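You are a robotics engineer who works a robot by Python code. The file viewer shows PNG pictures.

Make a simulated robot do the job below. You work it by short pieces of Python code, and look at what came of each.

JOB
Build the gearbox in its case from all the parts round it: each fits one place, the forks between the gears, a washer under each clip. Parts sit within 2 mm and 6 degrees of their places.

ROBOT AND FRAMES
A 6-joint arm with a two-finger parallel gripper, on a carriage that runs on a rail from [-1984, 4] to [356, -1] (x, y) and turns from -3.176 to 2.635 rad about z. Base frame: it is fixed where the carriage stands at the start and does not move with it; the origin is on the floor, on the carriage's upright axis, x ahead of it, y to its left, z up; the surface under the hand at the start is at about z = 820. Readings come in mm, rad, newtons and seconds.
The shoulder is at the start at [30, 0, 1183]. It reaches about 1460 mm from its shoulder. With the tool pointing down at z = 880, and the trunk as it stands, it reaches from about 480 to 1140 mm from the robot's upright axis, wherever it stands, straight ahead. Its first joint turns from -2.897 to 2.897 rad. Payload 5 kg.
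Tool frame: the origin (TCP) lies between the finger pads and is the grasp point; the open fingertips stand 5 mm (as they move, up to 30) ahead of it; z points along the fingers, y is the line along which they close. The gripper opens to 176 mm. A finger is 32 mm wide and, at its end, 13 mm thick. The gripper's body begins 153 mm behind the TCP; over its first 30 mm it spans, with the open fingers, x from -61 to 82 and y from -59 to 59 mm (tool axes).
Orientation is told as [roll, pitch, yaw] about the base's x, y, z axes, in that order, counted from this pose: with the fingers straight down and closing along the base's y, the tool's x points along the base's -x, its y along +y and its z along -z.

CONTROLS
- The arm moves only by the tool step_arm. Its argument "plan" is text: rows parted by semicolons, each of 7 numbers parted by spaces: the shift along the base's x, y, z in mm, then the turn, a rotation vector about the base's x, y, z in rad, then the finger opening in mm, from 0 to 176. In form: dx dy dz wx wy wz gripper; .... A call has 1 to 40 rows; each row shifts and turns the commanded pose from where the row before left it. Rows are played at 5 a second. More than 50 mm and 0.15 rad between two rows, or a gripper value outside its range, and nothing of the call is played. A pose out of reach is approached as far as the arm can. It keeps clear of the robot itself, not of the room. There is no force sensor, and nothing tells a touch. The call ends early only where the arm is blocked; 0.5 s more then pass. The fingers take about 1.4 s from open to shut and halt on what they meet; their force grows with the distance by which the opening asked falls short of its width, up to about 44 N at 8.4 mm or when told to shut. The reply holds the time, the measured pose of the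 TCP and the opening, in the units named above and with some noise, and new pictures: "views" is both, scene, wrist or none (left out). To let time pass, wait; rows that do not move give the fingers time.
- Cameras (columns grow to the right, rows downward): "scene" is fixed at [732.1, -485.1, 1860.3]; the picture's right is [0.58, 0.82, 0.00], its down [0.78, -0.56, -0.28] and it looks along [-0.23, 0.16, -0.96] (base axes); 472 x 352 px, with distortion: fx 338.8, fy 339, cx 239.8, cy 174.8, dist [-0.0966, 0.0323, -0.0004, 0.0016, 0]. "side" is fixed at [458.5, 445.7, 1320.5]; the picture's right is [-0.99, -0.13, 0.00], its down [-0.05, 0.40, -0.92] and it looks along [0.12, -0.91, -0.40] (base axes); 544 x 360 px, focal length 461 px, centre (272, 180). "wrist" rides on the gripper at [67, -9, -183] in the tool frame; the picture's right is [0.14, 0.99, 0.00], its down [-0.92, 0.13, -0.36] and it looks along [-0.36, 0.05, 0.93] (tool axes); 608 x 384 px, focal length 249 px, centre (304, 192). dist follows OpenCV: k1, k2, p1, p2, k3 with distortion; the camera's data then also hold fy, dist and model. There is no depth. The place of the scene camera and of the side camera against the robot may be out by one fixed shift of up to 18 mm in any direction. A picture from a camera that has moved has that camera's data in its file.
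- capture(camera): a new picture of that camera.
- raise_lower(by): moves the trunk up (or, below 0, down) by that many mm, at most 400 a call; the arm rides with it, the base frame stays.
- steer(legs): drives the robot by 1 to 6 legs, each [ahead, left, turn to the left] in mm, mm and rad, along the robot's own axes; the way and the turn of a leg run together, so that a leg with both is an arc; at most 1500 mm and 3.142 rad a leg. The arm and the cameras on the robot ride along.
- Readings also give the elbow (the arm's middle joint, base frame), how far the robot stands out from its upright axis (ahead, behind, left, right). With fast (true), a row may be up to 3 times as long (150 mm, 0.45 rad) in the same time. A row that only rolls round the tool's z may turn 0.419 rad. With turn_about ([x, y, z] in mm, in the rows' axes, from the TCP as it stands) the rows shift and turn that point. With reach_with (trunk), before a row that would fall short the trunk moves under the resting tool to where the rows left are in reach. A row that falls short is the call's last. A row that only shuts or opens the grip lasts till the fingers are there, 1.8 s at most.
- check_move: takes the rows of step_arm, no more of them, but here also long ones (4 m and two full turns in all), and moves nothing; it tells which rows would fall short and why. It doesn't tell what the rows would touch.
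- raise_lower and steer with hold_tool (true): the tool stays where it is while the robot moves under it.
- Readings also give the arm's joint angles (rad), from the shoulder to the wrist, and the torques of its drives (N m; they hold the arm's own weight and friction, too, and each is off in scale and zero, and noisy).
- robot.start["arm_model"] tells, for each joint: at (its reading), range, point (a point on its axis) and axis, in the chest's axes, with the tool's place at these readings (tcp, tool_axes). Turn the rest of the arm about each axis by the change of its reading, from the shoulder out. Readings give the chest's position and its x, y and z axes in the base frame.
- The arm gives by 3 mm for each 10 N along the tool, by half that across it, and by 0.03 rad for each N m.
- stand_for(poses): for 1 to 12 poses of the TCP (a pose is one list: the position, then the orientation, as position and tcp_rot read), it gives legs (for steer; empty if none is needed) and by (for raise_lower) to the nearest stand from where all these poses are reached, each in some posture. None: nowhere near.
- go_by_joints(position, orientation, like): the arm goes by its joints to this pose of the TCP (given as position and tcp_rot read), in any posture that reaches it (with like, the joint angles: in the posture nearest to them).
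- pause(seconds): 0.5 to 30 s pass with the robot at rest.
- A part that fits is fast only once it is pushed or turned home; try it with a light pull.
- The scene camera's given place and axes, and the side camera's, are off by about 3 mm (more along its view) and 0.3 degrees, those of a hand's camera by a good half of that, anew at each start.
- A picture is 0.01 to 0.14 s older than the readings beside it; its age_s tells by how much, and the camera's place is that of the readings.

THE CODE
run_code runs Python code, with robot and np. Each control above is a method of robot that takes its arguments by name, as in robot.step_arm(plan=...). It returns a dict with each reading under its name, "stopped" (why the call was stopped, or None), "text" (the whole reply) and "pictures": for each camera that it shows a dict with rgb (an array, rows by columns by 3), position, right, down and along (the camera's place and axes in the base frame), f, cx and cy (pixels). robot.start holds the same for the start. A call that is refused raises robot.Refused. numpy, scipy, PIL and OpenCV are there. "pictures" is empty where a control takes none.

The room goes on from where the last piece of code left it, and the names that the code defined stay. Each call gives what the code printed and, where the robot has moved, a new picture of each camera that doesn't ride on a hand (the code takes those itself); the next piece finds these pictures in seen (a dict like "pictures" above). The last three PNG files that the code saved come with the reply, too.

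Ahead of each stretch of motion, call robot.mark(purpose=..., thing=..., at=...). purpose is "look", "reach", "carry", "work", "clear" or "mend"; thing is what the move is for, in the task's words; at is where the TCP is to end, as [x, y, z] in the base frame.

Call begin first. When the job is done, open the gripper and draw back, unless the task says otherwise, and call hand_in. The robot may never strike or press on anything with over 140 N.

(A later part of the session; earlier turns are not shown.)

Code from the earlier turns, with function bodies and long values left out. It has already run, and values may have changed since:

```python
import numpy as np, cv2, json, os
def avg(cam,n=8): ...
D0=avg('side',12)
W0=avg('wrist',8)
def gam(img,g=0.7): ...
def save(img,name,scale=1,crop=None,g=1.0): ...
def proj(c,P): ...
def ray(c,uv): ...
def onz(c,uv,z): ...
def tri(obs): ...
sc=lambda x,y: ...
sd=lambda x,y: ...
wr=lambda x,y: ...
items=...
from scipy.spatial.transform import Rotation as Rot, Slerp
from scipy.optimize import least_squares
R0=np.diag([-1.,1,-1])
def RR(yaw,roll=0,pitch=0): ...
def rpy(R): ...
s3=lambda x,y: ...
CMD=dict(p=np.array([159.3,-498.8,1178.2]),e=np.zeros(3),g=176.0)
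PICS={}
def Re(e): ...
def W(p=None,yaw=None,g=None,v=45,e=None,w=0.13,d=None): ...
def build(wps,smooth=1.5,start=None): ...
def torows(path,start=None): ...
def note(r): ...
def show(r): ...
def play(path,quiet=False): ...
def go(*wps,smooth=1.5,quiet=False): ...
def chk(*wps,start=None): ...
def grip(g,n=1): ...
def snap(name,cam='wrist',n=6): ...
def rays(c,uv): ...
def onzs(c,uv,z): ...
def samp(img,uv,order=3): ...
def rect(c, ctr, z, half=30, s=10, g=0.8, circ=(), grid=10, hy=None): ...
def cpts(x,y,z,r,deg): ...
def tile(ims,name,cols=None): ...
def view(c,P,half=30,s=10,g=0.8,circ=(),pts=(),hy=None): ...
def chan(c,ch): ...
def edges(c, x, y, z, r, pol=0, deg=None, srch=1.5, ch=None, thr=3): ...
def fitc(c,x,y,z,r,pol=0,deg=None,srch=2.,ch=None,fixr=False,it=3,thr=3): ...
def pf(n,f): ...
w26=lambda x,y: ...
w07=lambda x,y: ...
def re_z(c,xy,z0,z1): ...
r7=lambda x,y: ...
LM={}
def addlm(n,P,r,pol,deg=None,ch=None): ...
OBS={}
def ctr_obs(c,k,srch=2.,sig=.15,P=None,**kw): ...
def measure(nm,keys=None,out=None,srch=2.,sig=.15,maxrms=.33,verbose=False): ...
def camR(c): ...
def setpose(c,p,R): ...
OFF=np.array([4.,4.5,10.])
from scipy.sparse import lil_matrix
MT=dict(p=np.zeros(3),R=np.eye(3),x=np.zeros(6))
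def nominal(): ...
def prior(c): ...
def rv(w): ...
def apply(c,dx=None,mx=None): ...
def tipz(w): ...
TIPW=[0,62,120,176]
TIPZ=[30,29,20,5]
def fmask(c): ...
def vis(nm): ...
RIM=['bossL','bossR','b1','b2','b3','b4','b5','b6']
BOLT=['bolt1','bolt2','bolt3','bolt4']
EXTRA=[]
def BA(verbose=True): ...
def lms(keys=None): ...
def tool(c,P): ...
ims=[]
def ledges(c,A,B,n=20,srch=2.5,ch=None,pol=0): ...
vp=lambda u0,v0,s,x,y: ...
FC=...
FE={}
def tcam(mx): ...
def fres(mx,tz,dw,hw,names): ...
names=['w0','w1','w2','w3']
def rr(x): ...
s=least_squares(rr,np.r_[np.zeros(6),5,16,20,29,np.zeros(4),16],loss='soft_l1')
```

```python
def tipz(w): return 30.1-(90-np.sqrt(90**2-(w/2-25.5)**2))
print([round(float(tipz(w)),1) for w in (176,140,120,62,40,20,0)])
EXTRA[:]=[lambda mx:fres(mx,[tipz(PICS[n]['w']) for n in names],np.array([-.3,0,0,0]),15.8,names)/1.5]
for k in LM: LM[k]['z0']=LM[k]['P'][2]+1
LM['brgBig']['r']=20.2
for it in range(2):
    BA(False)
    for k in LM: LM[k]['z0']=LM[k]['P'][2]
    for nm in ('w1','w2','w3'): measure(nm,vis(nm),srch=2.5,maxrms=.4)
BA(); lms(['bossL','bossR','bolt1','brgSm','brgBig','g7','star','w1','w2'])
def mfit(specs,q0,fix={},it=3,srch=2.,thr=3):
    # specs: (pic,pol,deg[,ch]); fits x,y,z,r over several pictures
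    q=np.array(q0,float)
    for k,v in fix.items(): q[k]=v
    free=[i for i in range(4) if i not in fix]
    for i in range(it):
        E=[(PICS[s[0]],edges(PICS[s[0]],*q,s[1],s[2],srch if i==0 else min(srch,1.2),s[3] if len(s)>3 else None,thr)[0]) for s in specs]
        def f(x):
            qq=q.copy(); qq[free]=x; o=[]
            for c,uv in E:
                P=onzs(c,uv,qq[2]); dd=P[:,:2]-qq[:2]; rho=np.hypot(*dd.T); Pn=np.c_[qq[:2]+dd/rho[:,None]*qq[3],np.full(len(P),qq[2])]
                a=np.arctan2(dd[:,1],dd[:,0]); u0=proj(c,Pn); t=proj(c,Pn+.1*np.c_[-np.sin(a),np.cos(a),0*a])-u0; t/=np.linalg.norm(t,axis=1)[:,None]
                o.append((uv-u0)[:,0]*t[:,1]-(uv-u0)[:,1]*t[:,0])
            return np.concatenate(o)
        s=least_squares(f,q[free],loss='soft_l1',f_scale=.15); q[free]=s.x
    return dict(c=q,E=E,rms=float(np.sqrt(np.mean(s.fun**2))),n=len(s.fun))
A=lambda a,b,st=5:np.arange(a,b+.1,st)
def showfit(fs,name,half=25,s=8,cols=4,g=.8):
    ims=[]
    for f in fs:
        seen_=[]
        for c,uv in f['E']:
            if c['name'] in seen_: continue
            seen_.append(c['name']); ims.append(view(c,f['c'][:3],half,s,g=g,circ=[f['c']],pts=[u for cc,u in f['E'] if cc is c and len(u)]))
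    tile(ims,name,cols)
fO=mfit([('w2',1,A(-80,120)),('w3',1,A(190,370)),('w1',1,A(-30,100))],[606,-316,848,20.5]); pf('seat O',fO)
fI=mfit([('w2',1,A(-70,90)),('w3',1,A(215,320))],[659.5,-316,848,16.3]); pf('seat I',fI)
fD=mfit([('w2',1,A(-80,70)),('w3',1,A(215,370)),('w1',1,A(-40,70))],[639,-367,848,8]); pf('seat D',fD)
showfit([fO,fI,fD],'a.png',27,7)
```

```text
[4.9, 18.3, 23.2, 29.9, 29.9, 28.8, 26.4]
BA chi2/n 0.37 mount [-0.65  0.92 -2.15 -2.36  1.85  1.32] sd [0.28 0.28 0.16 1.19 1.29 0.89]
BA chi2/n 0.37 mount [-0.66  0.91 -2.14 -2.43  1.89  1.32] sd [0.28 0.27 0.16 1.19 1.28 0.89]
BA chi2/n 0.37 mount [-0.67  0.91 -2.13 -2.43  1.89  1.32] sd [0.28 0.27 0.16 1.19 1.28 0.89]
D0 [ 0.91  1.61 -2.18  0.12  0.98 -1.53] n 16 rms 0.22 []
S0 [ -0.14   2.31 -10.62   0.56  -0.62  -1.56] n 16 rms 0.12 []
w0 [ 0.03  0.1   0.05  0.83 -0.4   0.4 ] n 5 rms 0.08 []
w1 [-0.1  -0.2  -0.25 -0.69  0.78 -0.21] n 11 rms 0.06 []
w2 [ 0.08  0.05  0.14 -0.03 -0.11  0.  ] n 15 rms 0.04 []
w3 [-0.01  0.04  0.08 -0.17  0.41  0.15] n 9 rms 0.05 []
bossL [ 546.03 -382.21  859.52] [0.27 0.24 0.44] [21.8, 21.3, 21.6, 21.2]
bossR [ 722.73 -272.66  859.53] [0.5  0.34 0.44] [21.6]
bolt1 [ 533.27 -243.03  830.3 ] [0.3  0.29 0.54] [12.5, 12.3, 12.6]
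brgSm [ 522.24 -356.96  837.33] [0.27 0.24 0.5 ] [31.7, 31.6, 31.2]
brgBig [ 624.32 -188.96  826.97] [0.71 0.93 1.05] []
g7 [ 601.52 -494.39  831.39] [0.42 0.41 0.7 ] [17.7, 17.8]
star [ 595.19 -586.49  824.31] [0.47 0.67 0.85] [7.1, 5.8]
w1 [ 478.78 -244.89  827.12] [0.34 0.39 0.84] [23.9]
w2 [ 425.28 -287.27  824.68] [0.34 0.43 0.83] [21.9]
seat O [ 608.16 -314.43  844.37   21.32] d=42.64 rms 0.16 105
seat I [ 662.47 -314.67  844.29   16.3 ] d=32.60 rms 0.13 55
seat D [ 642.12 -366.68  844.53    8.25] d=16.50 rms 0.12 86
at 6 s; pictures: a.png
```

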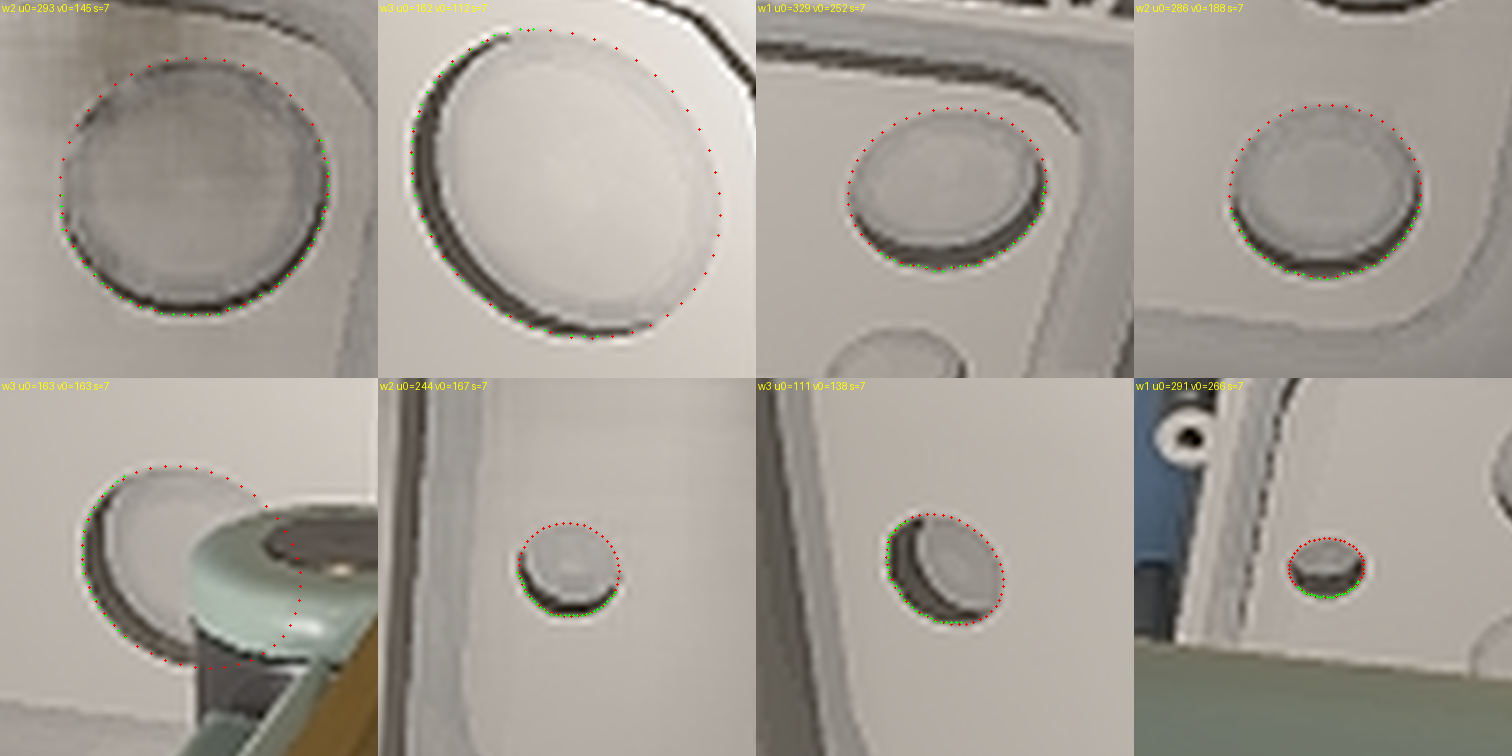

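```python
fb=[]
for n,f,sp in (('O',fO,[('w2',-1,A(-40,60)),('w3',-1,A(230,340)),('w1',-1,A(-10,80))]),('I',fI,[('w2',-1,A(-50,60)),('w3',-1,A(240,320))]),('D',fD,[('w2',-1,A(-50,40)),('w3',-1,A(250,340)),('w1',-1,A(-20,50))])):
    q=f['c']; g=mfit(sp,[*q[:2],837,q[3]],{0:q[0],1:q[1],3:q[3]}); pf('bottom '+n,g); fb.append(g)
fB=mfit([('w3',-1,None),('w1',-1,A(-30,120)),],[624.3,-189,828,21],srch=2.5); pf('brgBig outer',fB)
fB2=mfit([('w3',1,None),('w1',1,A(-30,120)),],[*fB['c'][:3],10]); pf('brgBig bore',fB2)
fS=mfit([('w3',1,None),('w1',1,None),('w2',1,None)],[522.2,-357,837.3,7.5]); pf('brgSm bore',fS)
fS2=mfit([('w3',-1,None),('w1',-1,None),('w2',-1,None)],[522.2,-357,837.3,16]); pf('brgSm outer',fS2)
showfit([fB,fB2,fS]+fb[:1],'a.png',27,7)
# table and board heights from corners
print('board corner',tri([(PICS['w2'],w26(1133,239)),(PICS['w3'],w26(820,117))]))
print('board corner',tri([(PICS['w2'],w26(150,88)),(W0,w07(240,527))]))
print('plate corner',tri([(PICS['w2'],w26(1056,264)),(PICS['w3'],w26(736,147))]))
ims=[view(D0,[624.3,-189,822],15,16,circ=[(*fB['c'],),(*fB['c'][:2],fB['c'][2]-12,21)]),view(D0,[522.2,-357,832],15,16,circ=[(*fS2['c'],),(*fS2['c'][:2],fS2['c'][2]-9,16)]),view(PICS['w3'],[522.2,-357,832],30,8,circ=[(*fS2['c'],),(*fS2['c'][:2],fS2['c'][2]-9,16)])]
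tile(ims,'b.png')
```

```text
bottom O [ 608.16 -314.43  837.9    21.32] d=42.64 rms 0.16 63
bottom I [ 662.47 -314.67  837.69   16.3 ] d=32.60 rms 0.14 40
bottom D [ 642.12 -366.68  837.91    8.25] d=16.50 rms 0.15 53
brgBig outer [ 623.28 -189.22  831.62   20.48] d=40.97 rms 0.31 91
brgBig bore [ 624.7  -189.06  826.33   10.51] d=21.02 rms 0.19 103
brgSm bore [ 522.2  -356.97  837.43    7.91] d=15.83 rms 0.23 216
brgSm outer [ 522.23 -356.94  837.38   15.74] d=31.48 rms 0.26 216
board corner (array([ 508.99, -203.53,  823.66]), [array([ 0. , -0.1]), array([-0. ,  0.1])])
board corner (array([ 507.59, -593.96,  823.02]), [array([ 0.5, -0.2]), array([-0.1,  0.1])])
plate corner (array([ 522.61, -232.41,  823.8 ]), [array([ 0.1, -0.1]), array([-0. ,  0.2])])
at 6 s; pictures: a.png, b.png
```

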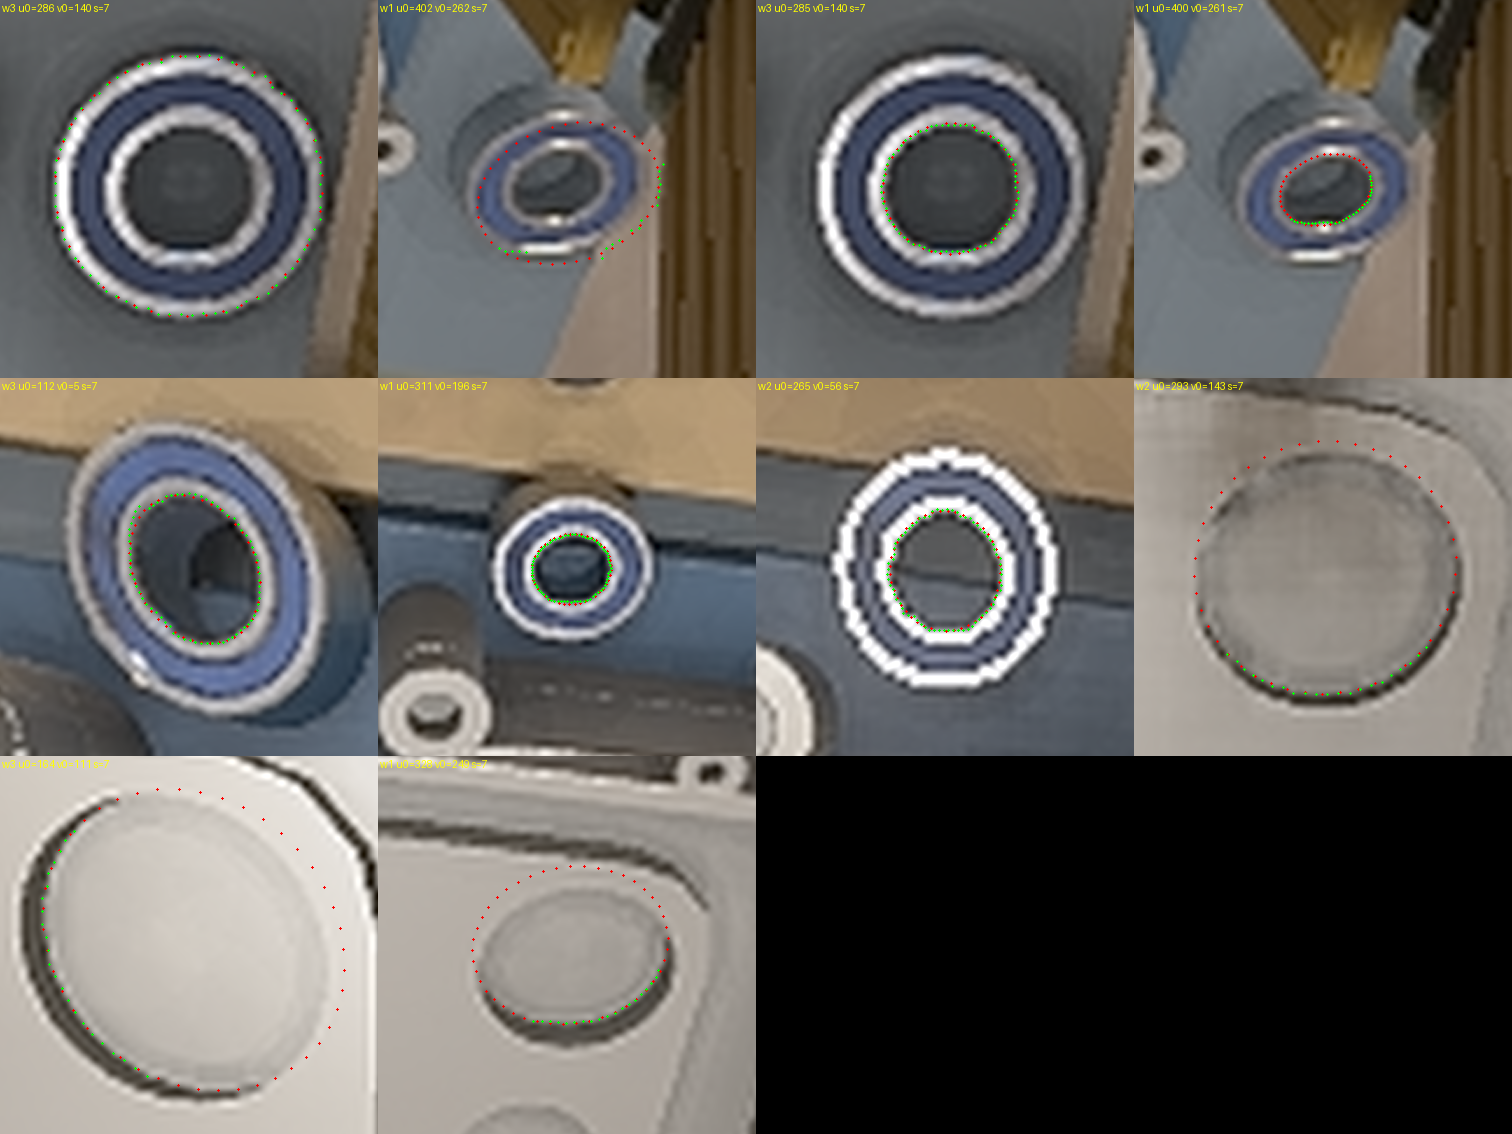

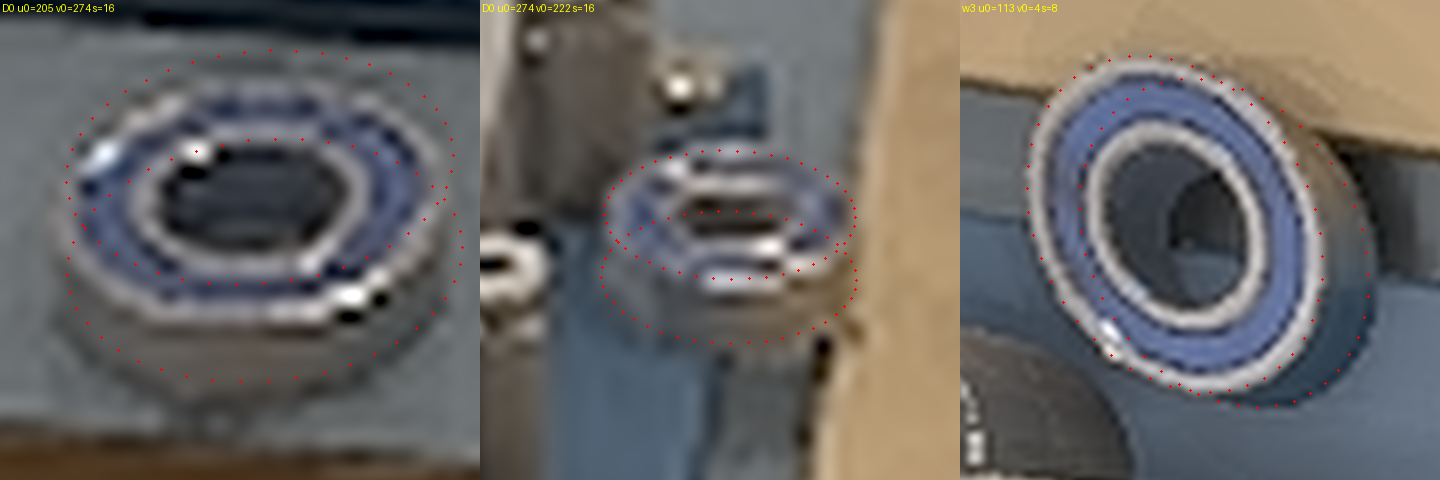

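```python
def addw(nm,n=8,held=None,skip=()):
    c=snap(nm,n=n); c['p0']=c['position'].copy(); c['R0']=Rot.from_matrix(camR(c)).as_matrix(); c['held']=held; c['skip']=list(skip); prior(c); apply(c); return c
def refine(c,out=None,quiet=False):
    nm=c['name']
    for it in range(2):
        ks=measure(nm,vis(nm) or ['none'],srch=2. if it==0 else 1.5,maxrms=.4,out=out if it else None) if vis(nm) else []
        ks=[k for k in ks if 'sd' in LM[k]]
        if not ks: break
        P=np.array([LM[k]['P'] for k in ks]); U=np.array([OBS[nm,k][0] for k in ks]); SG=np.array([np.hypot(OBS[nm,k][1],.15*LM[k]['sd'][2]) for k in ks])[:,None]
        def f(dx):
            apply(c,dx); return np.r_[dx/np.array([.3,.3,.3,1.2,1.2,1.2]),((proj(c,P)-U)/SG).ravel()]
        s=least_squares(f,c['dx'],loss='soft_l1',f_scale=2); c['dx']=s.x; apply(c)
    c['err']=c['pt']-c['cmd'][:3]; c['rerr']=Rot.from_matrix(c['Rt']@Re(c['cmd'][3:6]).T).as_rotvec()
    if not quiet: print(nm,'pt',c['pt'],'err',c['err'],'rerr',c['rerr']*1000,'dx',c['dx'],ks,'rms %.2f'%np.sqrt(((proj(c,P)-U)**2).mean()) if ks else '')
    return c
def look(nm,held=None,skip=(),n=8,out=None): return refine(addw(nm,n,held,skip),out)
def tip(c,z=None): return tool(c,[0,0,tipz(c['w']) if z is None else z])[0]
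for nm in names: refine(PICS[nm])
LM['brgBig']['P']=np.array([624.6,-189.1,827.2]); LM['brgBig']['r']=20.8
c=PICS['w3']; tgt=np.array([624.6,-189.1,827.2-4.3]); e=tip(c)-(c['cmd'][:3]-[0,0,tipz(c['w'])]); print('tip err',e)
p=tgt+[0,0,29.9]-e*np.array([1,1,0])
r=go(W(p+[0,0,22],g=56,v=25),W(p,v=12))
c=look('w4'); print('tip',tip(c)); save(c['rgbf'],'a.png',4,(200,100,420,280),0.8)
```

```text
w0 pt [ 159.25 -498.65 1178.09] err [-0.05  0.15 -0.11] rerr [ 1.47 -0.15 -0.01] dx [ 0.04  0.12  0.05  1.42 -0.26  0.02] ['bossL', 'b1', 'bolt1', 'bolt3', 'brgSm', 'clip1', 'g7', 'star'] rms 0.09
w1 pt [ 431.08 -419.58  961.73] err [1.08 0.42 1.73] rerr [2.25 2.67 2.05] dx [-0.11 -0.2  -0.25 -0.65  0.76 -0.22] ['bossL', 'b1', 'b5', 'b6', 'bolt3', 'brgSm', 'clip1', 'clip2', 'w2', 'g7', 'forkB'] rms 0.06
w2 pt [ 598.95 -334.92  926.28] err [-1.05  0.08  1.28] rerr [-0.26  2.83 -2.9 ] dx [ 0.07  0.05  0.14 -0.   -0.12 -0.  ] ['bossL', 'bossR', 'b1', 'b2', 'b3', 'b4', 'bolt1', 'bolt2', 'bolt3', 'bolt4', 'brgSm', 'clip1', 'w1', 'g7', 'star'] rms 0.04
w3 pt [ 620.72 -199.26  904.52] err [-1.28  0.74 -0.48] rerr [-5.87 -1.58 -3.23] dx [-0.    0.03  0.08 -0.17  0.38  0.13] ['bossL', 'b1', 'b4', 'b5', 'b6', 'bolt1', 'bolt2', 'brgSm', 'g6'] rms 0.05
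tip err [-1.23  0.57 -0.47]
t=7.7 pos [ 624.2 -190.7  852.3] err [-1.63 -1.03 -0.5 ] rot [-0.002, 0.002, 0.004] rerr(mrad) [-2.  2.  4.] w 55.7 tau [1.34, -56.4, 0.82, -7.46, 0.3, -0.24, 0.16] 
w4 pt [ 624.08 -190.19  851.38] err [-1.75 -0.53 -1.42] rerr [0.68 2.34 4.05] dx [ 0.25  0.19 -0.3   2.18  0.38  0.09] ['b1', 'b4', 'b6', 'bolt1', 'brgBig'] rms 0.10
tip [ 624.01 -190.17  821.31]
at 8 s; pictures: scene, side, a.png
```

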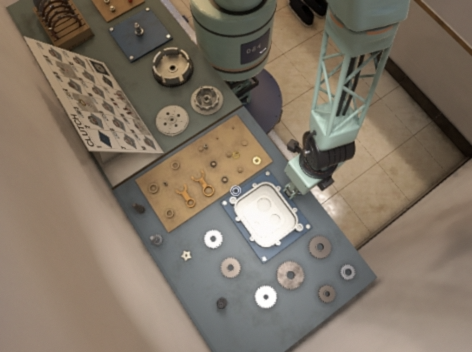

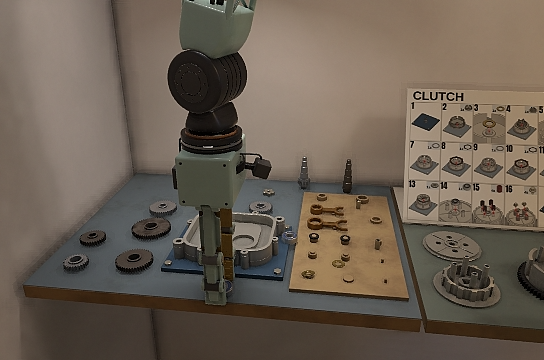

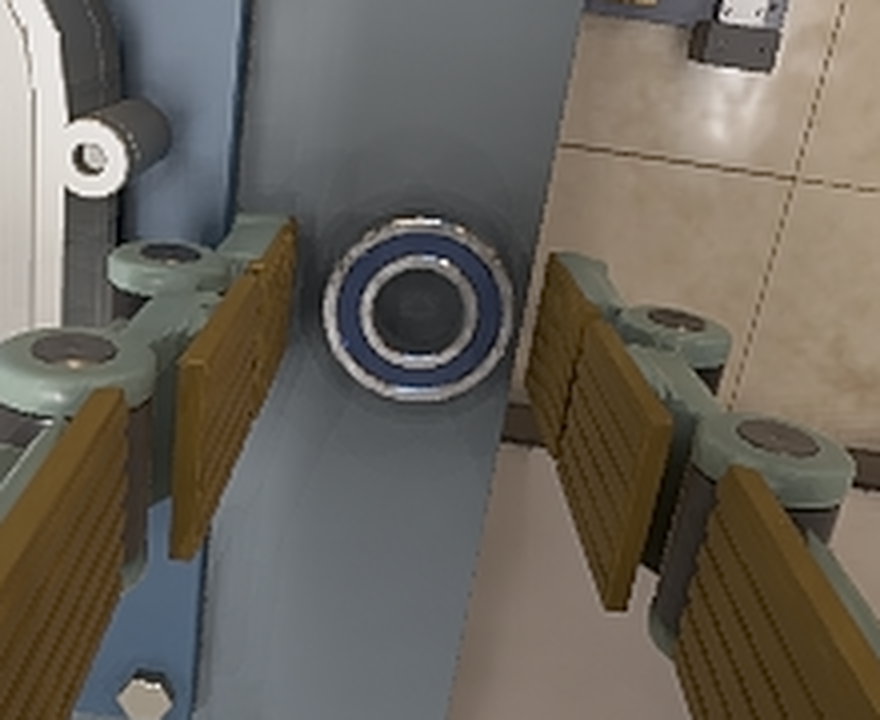

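```python
p=CMD['p']+[0.3,0.8,1.4]
r=play(np.array([np.r_[p,CMD['e'],50],np.r_[p,CMD['e'],47],np.r_[p,CMD['e'],30]]))
LM['brgBig']['alive']=False
c=look('w5',held=(22,25,38)); print('tip',tip(c))
def toolpic(c):
    # the picture as a camera in a frame that rides on the tool (x,y as the base at yaw 0, z up, origin TCP)
    t=dict(c); R=R0@c['Rt'].T; setpose(t,R@(c['position']-c['pt']),R@camR(c)); t['name']=c['name']+'t'; t['cam']='tool'; t.pop('p0'); PICS[t['name']]=t; return t
for nm in ('w3','w4','w5'):
    f=fitc(PICS[nm],624.5,-189.1,827.2,10.5,1); pf(nm,f); f=fitc(PICS[nm],624.5,-189.1,827.2,13.2,-1,ch=(1,0,0),srch=1.2); pf(nm,f); f=fitc(PICS[nm],624.5,-189.1,827.2,18,1,ch=(1,0,0),srch=1.2); pf(nm,f)
tile([view(PICS['w4'],[624.5,-189.1,827.2],40,8),view(c,[624.5,-189.1,827.2],40,8)],'a.png')
```

```text
t=8.8 pos [ 624.  -190.6  853.3] err [-2.13 -1.73 -0.9 ] rot [-0.002, 0.0, 0.004] rerr(mrad) [-2. -0.  4.] w 41.6 tau [0.04, -54.58, 1.8, -7.64, 0.28, -0.51, 0.08] 
w5 pt [ 624.06 -190.19  852.73] err [-2.07 -1.32 -1.47] rerr [-0.58  0.46  4.32] dx [ 0.39  0.29 -0.61  1.16 -0.24 -0.26] ['b1', 'b4', 'b6'] rms 0.06
tip [ 624.05 -190.21  822.75]
w3 [ 624.49 -189.15  827.2    10.48] d=20.95 rms 0.20 72
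w3 [ 624.47 -189.    827.2    12.92] d=25.83 rms 0.33 72
w3 [ 624.52 -189.06  827.2    18.49] d=36.99 rms 0.17 72
w4 [ 624.58 -189.18  827.2    10.46] d=20.92 rms 0.21 72
w4 [ 624.48 -189.06  827.2    12.9 ] d=25.80 rms 0.18 72
w4 [ 624.58 -189.02  827.2    18.44] d=36.87 rms 0.26 72
w5 [ 624.87 -189.99  827.2    10.44] d=20.88 rms 0.24 72
w5 [ 624.6  -190.09  827.2    12.92] d=25.84 rms 0.20 72
w5 [ 624.72 -190.06  827.2    18.4 ] d=36.80 rms 0.24 72
at 9 s; pictures: scene, side, a.png
```

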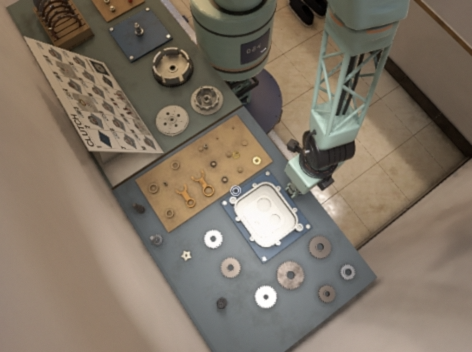

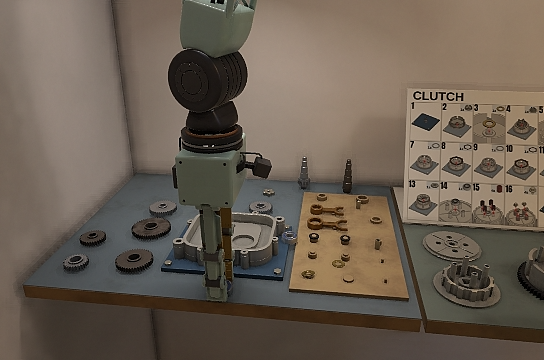

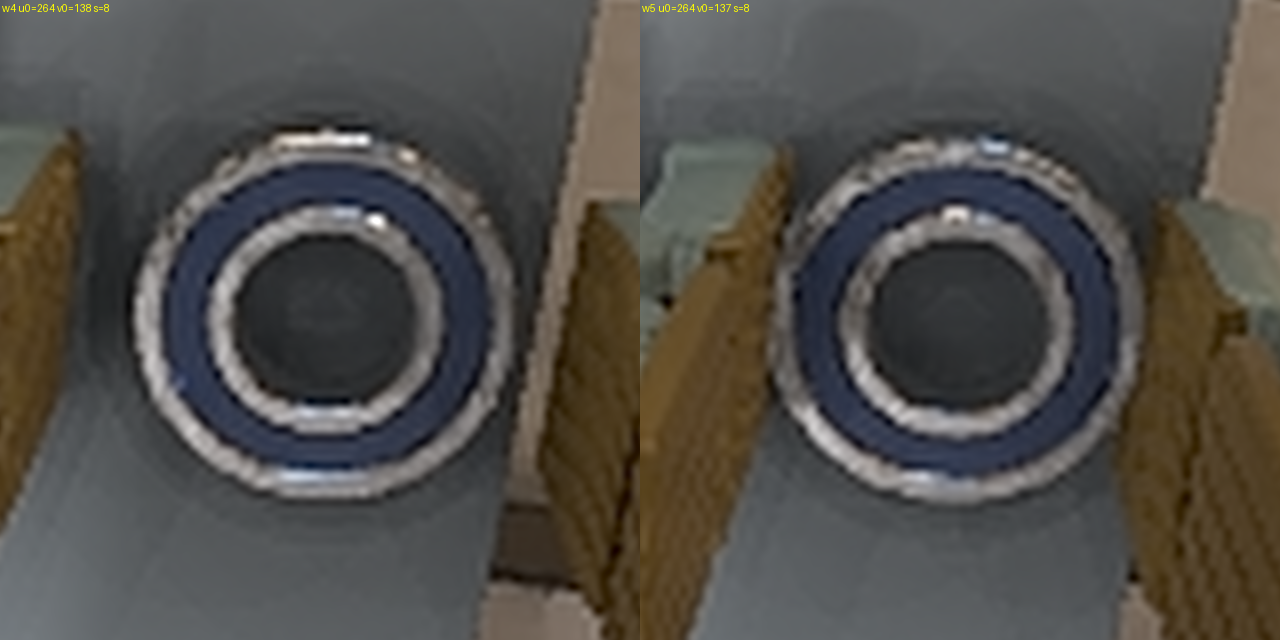

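```python
SO=fO['c'][:2].copy(); SI=fI['c'][:2].copy(); SD=fD['c'][:2].copy(); ZP=844.4
robot.mark(purpose='carry',thing='big bearing',at=[607.5,-314.6,875.5])
p=np.array([SO[0]-.65,SO[1]-.15,ZP+3.5+37.5])+[1,0,0.5]
r=go(W(d=[0,0,45],v=30),W(d=[-3,-25,14],v=35),W(p+[2,22,27],v=45),W(p+[0,0,16],v=25),W(p,v=10))
c=look('w6',held=(22,25,38),out='b.png')
def heldfit(c,zt,circs,xy=(0,0),verbose=True):
    P0=tool(c,[xy[0],xy[1],zt])[0]; fs=[fitc(c,*P0,q[0],q[1],deg=q[3] if len(q)>3 else None,ch=q[2],srch=2. if i==0 else 1.5) for i,q in enumerate(circs)]
    if verbose:
        for f in fs: pf('held',f)
    return np.mean([f['c'][:3] for f in fs],0),fs
P,fs=heldfit(c,25.5,[(10.45,1,None),(12.9,-1,(1,0,0)),(18.4,1,(1,0,0))],(-.6,.1))
print('held',P,'rel tool',c['Rt'].T@(P-c['pt']),'off seat',P[:2]-SO,'bottom',P[2]-12)
view(c,P,50,10,circ=[f['c'] for f in fs]+[(*SO,ZP,21.3)]).save('a.png')
```

```text
t=11.1 pos [ 607.7 -317.9  885.8] err [-0.81 -3.32 -0.1 ] rot [-0.004, 0.0, 0.004] rerr(mrad) [-4. -0.  4.] w 41.6 tau [0.03, -54.26, 1.54, -10.76, 0.36, -0.22, -0.07] 
w6 pt [ 607.42 -317.03  886.33] err [-1.08 -2.45  0.43] rerr [-3.16  1.53  2.17] dx [-0.21  0.5   0.14 -0.49  0.85 -1.49] ['bossL', 'b1', 'b5', 'bolt1', 'bolt3', 'brgSm', 'w1', 'g7', 'star', 'g6'] rms 0.10
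held [ 608.08 -317.25  860.83   10.37] d=20.75 rms 0.31 70
held [ 607.98 -316.99  860.83   12.99] d=25.98 rms 0.21 72
held [ 607.97 -317.19  860.83   18.29] d=36.58 rms 0.25 72
held [ 608.01 -317.14  860.83] rel tool [-0.63 -0.03 25.5 ] off seat [-0.15 -2.71] bottom 848.8295488469239
at 11 s; pictures: scene, side, b.png, a.png
```

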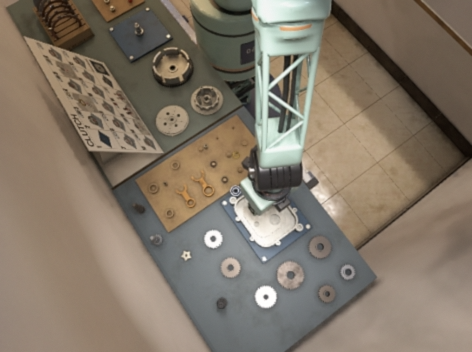

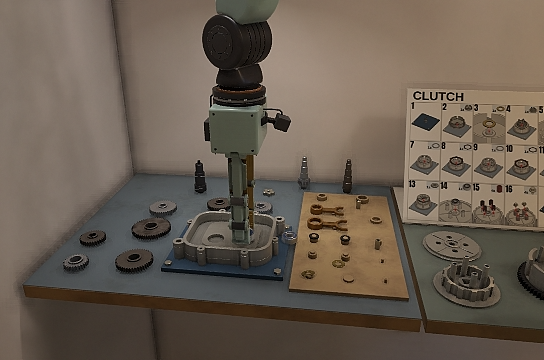

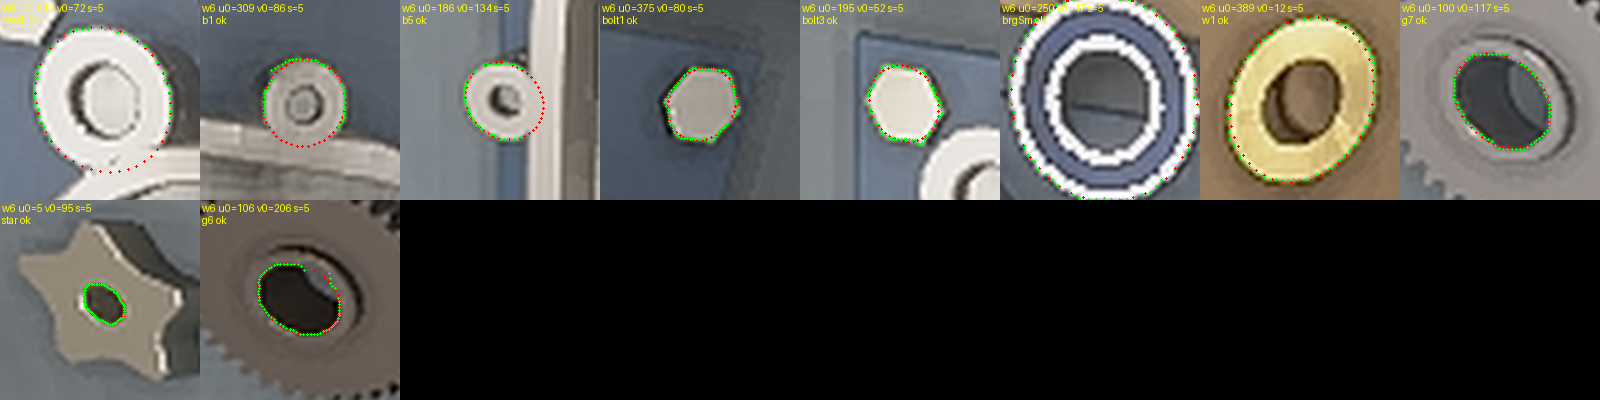

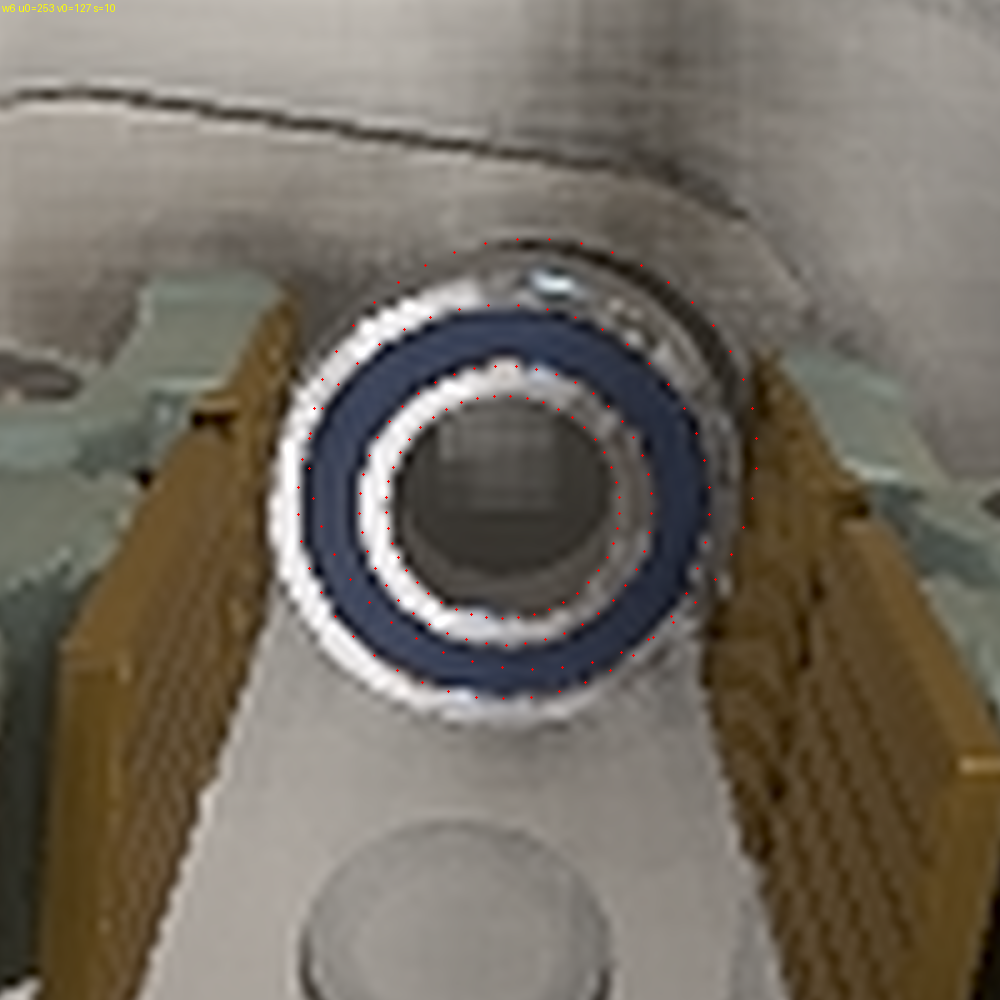

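```python
AM=robot.start['arm_model']; JI=[0,1,3,4,5,6]
def fk(q,chest=(-.4,0,1183.1)):
    R=np.eye(3); t=np.zeros(3); ax=[]; pt=[]
    for j in JI:
        a=R@np.array(AM['axis'][j]); a/=np.linalg.norm(a); p=R@np.array(AM['point'][j])+t; ax.append(a); pt.append(p)
        Rj=rv(a*(q[j]-AM['at'][j])); R=Rj@R; t=Rj@(t-p)+p
    P=R@np.array(AM['tcp'])+t; J=np.array([np.r_[np.cross(a,P-p),a] for a,p in zip(ax,pt)]).T
    return P+np.array(chest),R@np.array(AM['tool_axes']).T,J
def ik(p,e,q0):
    q=np.array(q0,float)
    for i in range(20):
        P,R,J=fk(q); d=np.r_[p-P,Rot.from_matrix(Re(e)@R.T).as_rotvec()]; q[JI]+=np.linalg.solve(J,d)
        if np.abs(d).max()<1e-6: break
    return q
qp=None
for nm in ['w0','w1','w2','w3','w4','w5','w6']:
    c=PICS[nm]; q=c.get('q',np.array(robot.start['joint angles'])); P,R,J=fk(q); qc=ik(c['cmd'][:3],c['cmd'][3:6],q)
    print(nm,'fk-pt',P-c['pt'],Rot.from_matrix(R@c['Rt'].T).as_rotvec()*1000,'| jerr',np.linalg.solve(J,np.r_[c['err'],c['rerr']])*1000,'| move',np.round((qc-qp)[JI]*1000) if qp is not None else ''); qp=qc
print(J)
```

```text
w0 fk-pt [-0.68 -0.22  0.82] [-1.15  0.24  0.07] | jerr [ 0.35  0.52 -0.43  0.73  1.29 -0.86] | move 
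w1 fk-pt [-0.01 -0.32 -0.05] [-0.56 -1.06  2.01] | jerr [-2.06 -1.46 -4.16 -1.06  9.1   1.01] | move [-507.  370.   45.    0. -415.  507.]
w2 fk-pt [-0.17 -0.01  0.28] [0.18 1.07 1.52] | jerr [-0.13 -1.95  0.07 -4.    4.21  6.69] | move [-278.  116. -168.   -0.   53.  278.]
w3 fk-pt [-0.03  0.31  0.49] [-2.11  0.29  2.13] | jerr [ -3.2   -0.98   5.78 -16.95  -7.99  22.58] | move [-205.    3.   86.    0.  -89.  205.]
w4 fk-pt [ 0.05 -0.64  1.22] [-3.43 -0.09 -1.38] | jerr [ 1.62  1.89  1.57 -0.34 -1.05 -5.33] | move [-18.  82.   4.   0. -87.  18.]
w5 fk-pt [-0.75 -0.22  0.81] [-1.72  1.65 -1.6 ] | jerr [ 2.65  1.54  3.33 -3.23 -4.62 -3.83] | move [-1. -2. -0. -0.  2.  1.]
w6 fk-pt [-0.87 -0.08  0.21] [0.8  1.26 0.28] | jerr [  2.28  -0.51  -0.44 -10.31   0.79   5.24] | move [ 191.  -28.  -77.   -0.  105. -191.]
[[-317.12 -260.12 -666.86   53.48 -293.57    0.03]
 [-576.96  142.42  365.13   99.77  157.18   -0.03]
 [  -0.   -658.36 -201.27   -0.36    0.44   -0.  ]
 [   0.      0.48    0.48    0.3     0.47   -0.  ]
 [   0.      0.88    0.88   -0.16    0.88   -0.  ]
 [  -1.      0.     -0.     -0.94   -0.     -1.  ]]
at 11 s; pictures: none, as the robot has not moved
```

```python
BRG=[(10.45,1,None),(12.9,-1,(1,0,0)),(18.4,1,(1,0,0))]
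r=go(W(d=[0.15,2.7,-2.8],v=3),smooth=1)
c=look('w7',held=(22,25,38))
P,fs=heldfit(c,25.5,BRG,(-.6,.1),False)
print('held',P,'rel tool',c['Rt'].T@(P-c['pt']),'off seat',P[:2]-SO,'bottom',P[2]-12)
```

```text
t=12.0 pos [ 607.8 -312.3  882.6] err [-0.86 -0.42 -0.5 ] rot [-0.004, 0.0, 0.006] rerr(mrad) [-4. -0.  6.] w 41.6 tau [0.85, -56.11, 1.08, -8.84, 0.42, -0.25, 0.03] 
w7 pt [ 607.62 -312.45  881.61] err [-1.04 -0.57 -1.49] rerr [-3.65  1.38  3.39] dx [-0.08 -0.76 -0.79 -0.2   0.31 -2.65] ['bossL', 'b1', 'b5', 'bolt1', 'bolt3', 'brgSm', 'w1', 'g7', 'star', 'g6'] rms 0.11
held [ 608.2  -312.56  856.11] rel tool [-0.62 -0.02 25.5 ] off seat [0.04 1.87] bottom 844.1134210688828
at 12 s; pictures: scene, side
```

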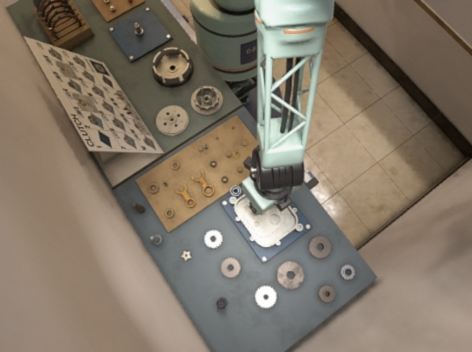

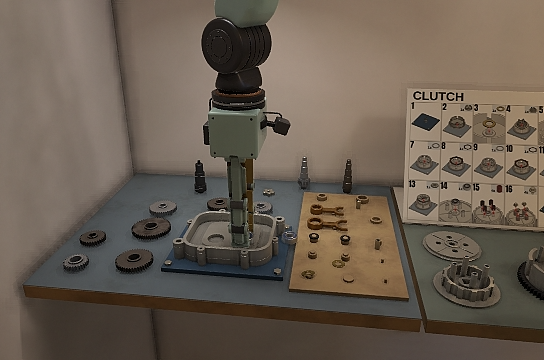

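```python
def creep(d,n=3,hold=2,dyaw=0,g=None,quiet=False):
    s=np.r_[(1-np.cos(np.pi*np.arange(1,n+1)/n))/2 if n>2 else np.arange(1,n+1)/n,np.ones(hold)]
    g=CMD['g'] if g is None else g
    return play(np.array([np.r_[CMD['p']+a*np.array(d,float),CMD['e']+[0,0,a*dyaw],CMD['g']+a*(g-CMD['g'])] for a in s]),quiet)
r=creep([0,-2.0,0.3],3,3)
c=look('w8',held=(22,25,38))
P,fs=heldfit(c,25.5,BRG,(-.6,.1),False)
print('held',P,'rel tool',c['Rt'].T@(P-c['pt']),'off seat',P[:2]-SO,'bottom',P[2]-12)
```

```text
t=13.3 pos [ 608.7 -313.9  882. ] err [ 0.04 -0.02 -1.4 ] rot [-0.004, 0.0, 0.004] rerr(mrad) [-4. -0.  4.] w 41.6 tau [-0.89, -56.27, 2.09, -10.23, 0.59, -0.45, -0.15] 
w8 pt [ 608.21 -314.57  881.5 ] err [-0.45 -0.69 -1.9 ] rerr [-2.3   1.3   2.81] dx [-0.5  -0.75 -0.58  0.13  0.47 -1.18] ['bossL', 'b1', 'b5', 'bolt1', 'bolt3', 'brgSm', 'g7', 'star', 'g6'] rms 0.13
held [ 608.79 -314.66  856.  ] rel tool [-0.61 -0.03 25.5 ] off seat [ 0.63 -0.23] bottom 843.9978503159076
at 13 s; pictures: scene, side
```

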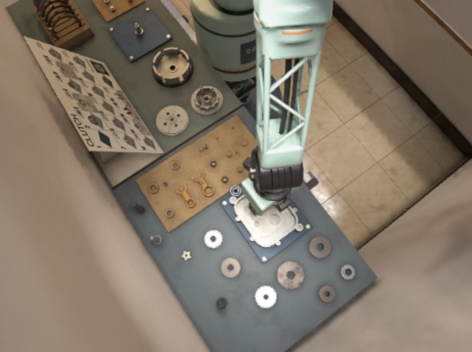

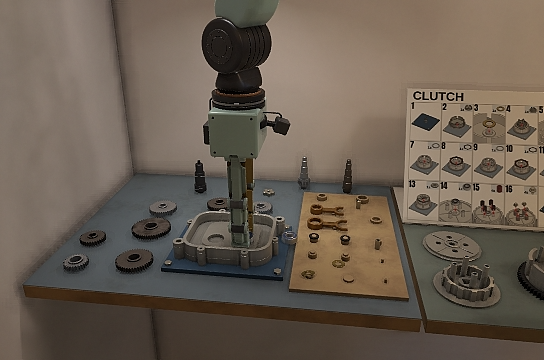

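```python
SIGDX=np.array([.6,.6,.6,2,2,2])
def refine(c,out=None,quiet=False):
    nm=c['name']; ks=[]
    for it in range(2):
        V=vis(nm); ks=measure(nm,V,srch=2. if it==0 else 1.5,maxrms=.4,out=out if it else None) if V else []
        ks=[k for k in ks if 'sd' in LM[k]]
        if not ks: break
        P=np.array([LM[k]['P'] for k in ks]); U=np.array([OBS[nm,k][0] for k in ks]); SG=np.array([np.hypot(OBS[nm,k][1]*.7,.15*LM[k]['sd'][2]) for k in ks])[:,None]
        def f(dx):
            apply(c,dx); return np.r_[dx/SIGDX,((proj(c,P)-U)/SG).ravel()]
        s=least_squares(f,c['dx'],loss='soft_l1',f_scale=2); c['dx']=s.x; apply(c)
    c['err']=c['pt']-c['cmd'][:3]; c['rerr']=Rot.from_matrix(c['Rt']@Re(c['cmd'][3:6]).T).as_rotvec()
    if not quiet: print(nm,'pt',c['pt'],'err',c['err'],'rerr',np.round(c['rerr']*1000),'dx',np.round(c['dx'],1),'n',len(ks),'rms %.2f'%np.sqrt(((proj(c,P)-U)**2).mean()) if ks else '')
    return c
r=creep([-0.5,0.2,-4.5],4,1)
c=look('w9',held=(22,25,38))
P,fs=heldfit(c,25.5,BRG,(-.6,.1),True)
print('held',P,'rel tool',c['Rt'].T@(P-c['pt']),'off seat',P[:2]-SO,'bottom',P[2]-12)
view(c,P,40,10,circ=[f['c'] for f in fs]+[(*SO,ZP,21.3)]).save('a.png')
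```

```text
t=14.6 pos [ 608.1 -313.6  880.3] err [-0.06  0.08  1.4 ] rot [-0.002, 0.0, 0.004] rerr(mrad) [-2. -0.  4.] w 41.6 tau [0.14, -55.83, 2.76, -9.47, 0.56, -0.46, -0.1] 
w9 pt [ 608.16 -314.54  878.57] err [ 0.   -0.86 -0.33] rerr [-3.  2.  2.] dx [-0.9 -0.2 -0.9 -0.1  0.6 -1.5] n 10 rms 0.12
held [ 608.79 -314.76  853.07   10.4 ] d=20.80 rms 0.30 69
held [ 608.69 -314.48  853.07   12.99] d=25.98 rms 0.21 72
held [ 608.7  -314.68  853.07   18.3 ] d=36.61 rms 0.26 72
held [ 608.73 -314.64  853.07] rel tool [-0.61 -0.03 25.5 ] off seat [ 0.57 -0.21] bottom 841.0654533817738
at 15 s; pictures: scene, side, a.png
```

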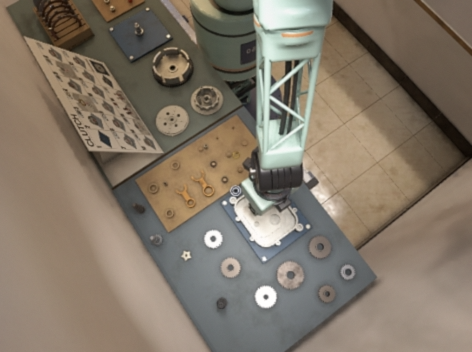

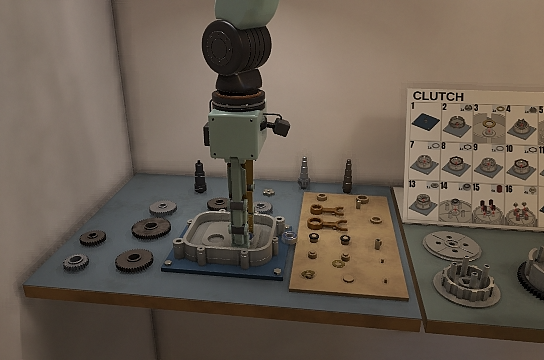

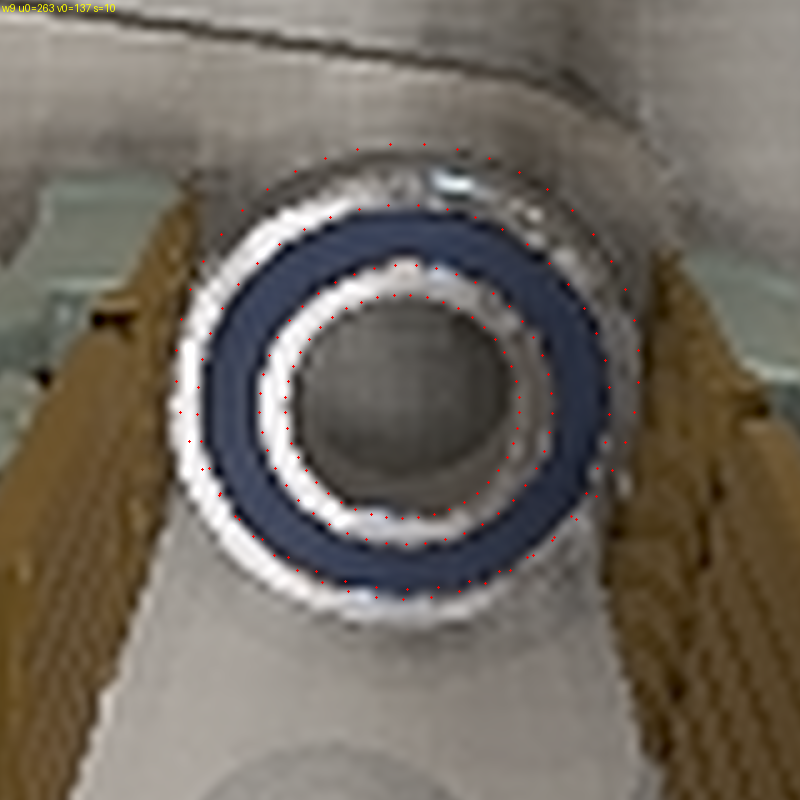

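```python
robot.mark(purpose='work',thing='big bearing',at=[608.2,-314.5,875])
r=creep([0,0,-7.5],4,1)
c=look('w10',held=(22,25,38))
P,fs=heldfit(c,25.5,BRG,(-.6,.1),True)
print('held',P,'rel tool',c['Rt'].T@(P-c['pt']),'off seat',P[:2]-SO,'bottom',P[2]-12,'tip',tip(c))
view(c,P,40,10,circ=[f['c'] for f in fs]+[(*SO,ZP,21.3)]).save('a.png')
```

```text
t=15.7 pos [ 608.1 -315.   878.3] err [-0.06 -1.32  6.9 ] rot [0.001, -0.001, 0.006] rerr(mrad) [ 1. -1.  6.] w 41.6 tau [1.44, -46.55, 1.82, -7.35, 0.32, -0.55, -0.28] 
w10 pt [ 607.63 -314.89  877.78] err [-0.52 -1.21  6.38] rerr [-0.  1.  3.] dx [-0.5 -0.1 -1.1 -1.6  1.  -1.3] n 10 rms 0.09
held [ 608.34 -315.03  852.28   10.38] d=20.76 rms 0.30 70
held [ 608.19 -314.77  852.28   12.99] d=25.97 rms 0.20 72
held [ 608.18 -314.97  852.28   18.3 ] d=36.60 rms 0.24 72
held [ 608.24 -314.93  852.28] rel tool [-0.61 -0.03 25.5 ] off seat [ 0.08 -0.49] bottom 840.2815657917187 tip [ 607.62 -314.9   847.8 ]
at 16 s; pictures: scene, side, a.png
```

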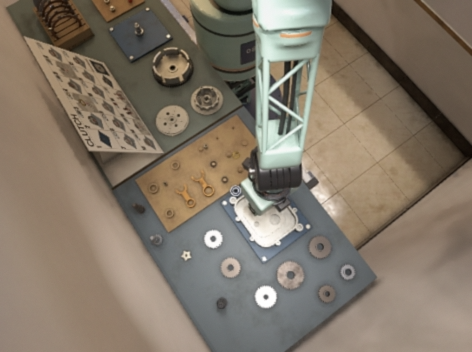

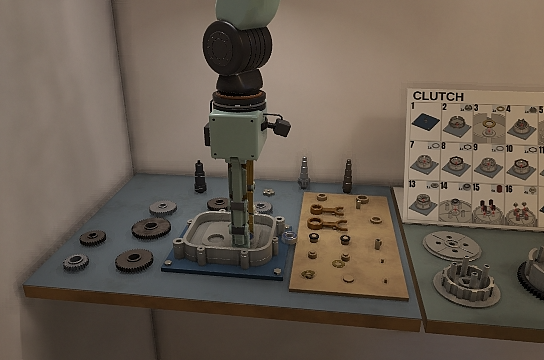

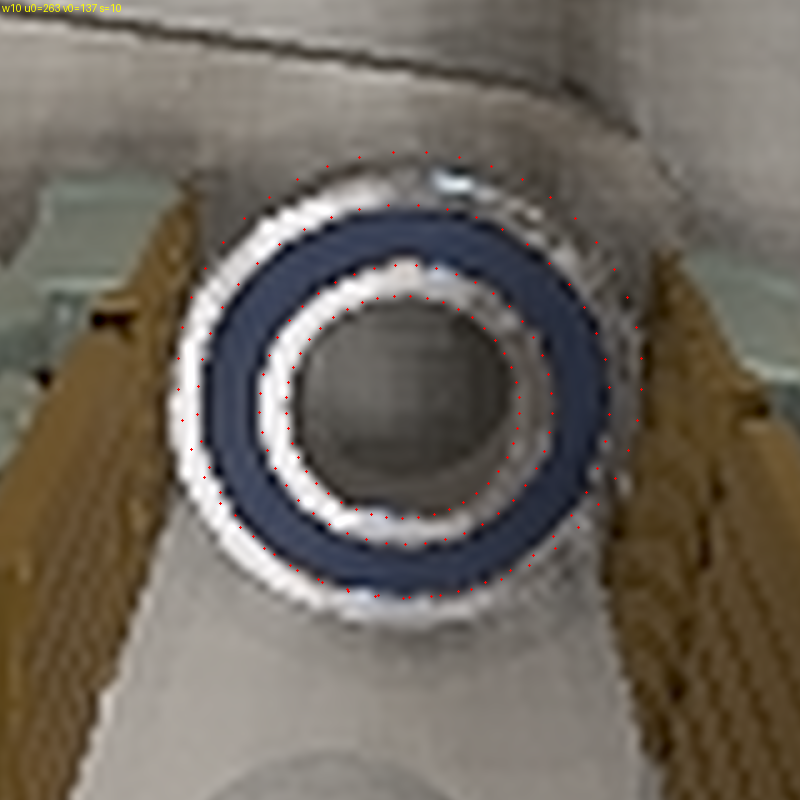

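```python
r=creep([0,0,-7],4,1)
c=look('w11',held=(22,25,38))
P,fs=heldfit(c,25.5,BRG,(-.6,.1),True)
print('held',P,'rel tool',c['Rt'].T@(P-c['pt']),'off seat',P[:2]-SO,'bottom',P[2]-12,'tip',tip(c))
view(c,P,40,10,circ=[f['c'] for f in fs]+[(*SO,ZP,21.3)]).save('a.png')
```

```text
t=16.8 pos [ 608.1 -315.1  878.2] err [-0.06 -1.42 13.8 ] rot [0.001, -0.001, 0.006] rerr(mrad) [ 1. -1.  6.] w 41.6 tau [-0.1, -33.11, 1.04, -5.88, 0.23, -1.52, -0.33] 
w11 pt [ 607.63 -314.91  877.74] err [-0.53 -1.23 13.34] rerr [-0.  0.  3.] dx [-0.5 -0.1 -1.  -1.4  0.8 -1.3] n 10 rms 0.09
held [ 608.32 -315.04  852.24   10.39] d=20.78 rms 0.30 72
held [ 608.22 -314.78  852.24   12.99] d=25.99 rms 0.20 72
held [ 608.22 -314.98  852.24   18.29] d=36.59 rms 0.25 72
held [ 608.25 -314.94  852.24] rel tool [-0.63 -0.03 25.5 ] off seat [ 0.1 -0.5] bottom 840.2374966578262 tip [ 607.62 -314.91  847.76]
at 17 s; pictures: scene, side, a.png
```

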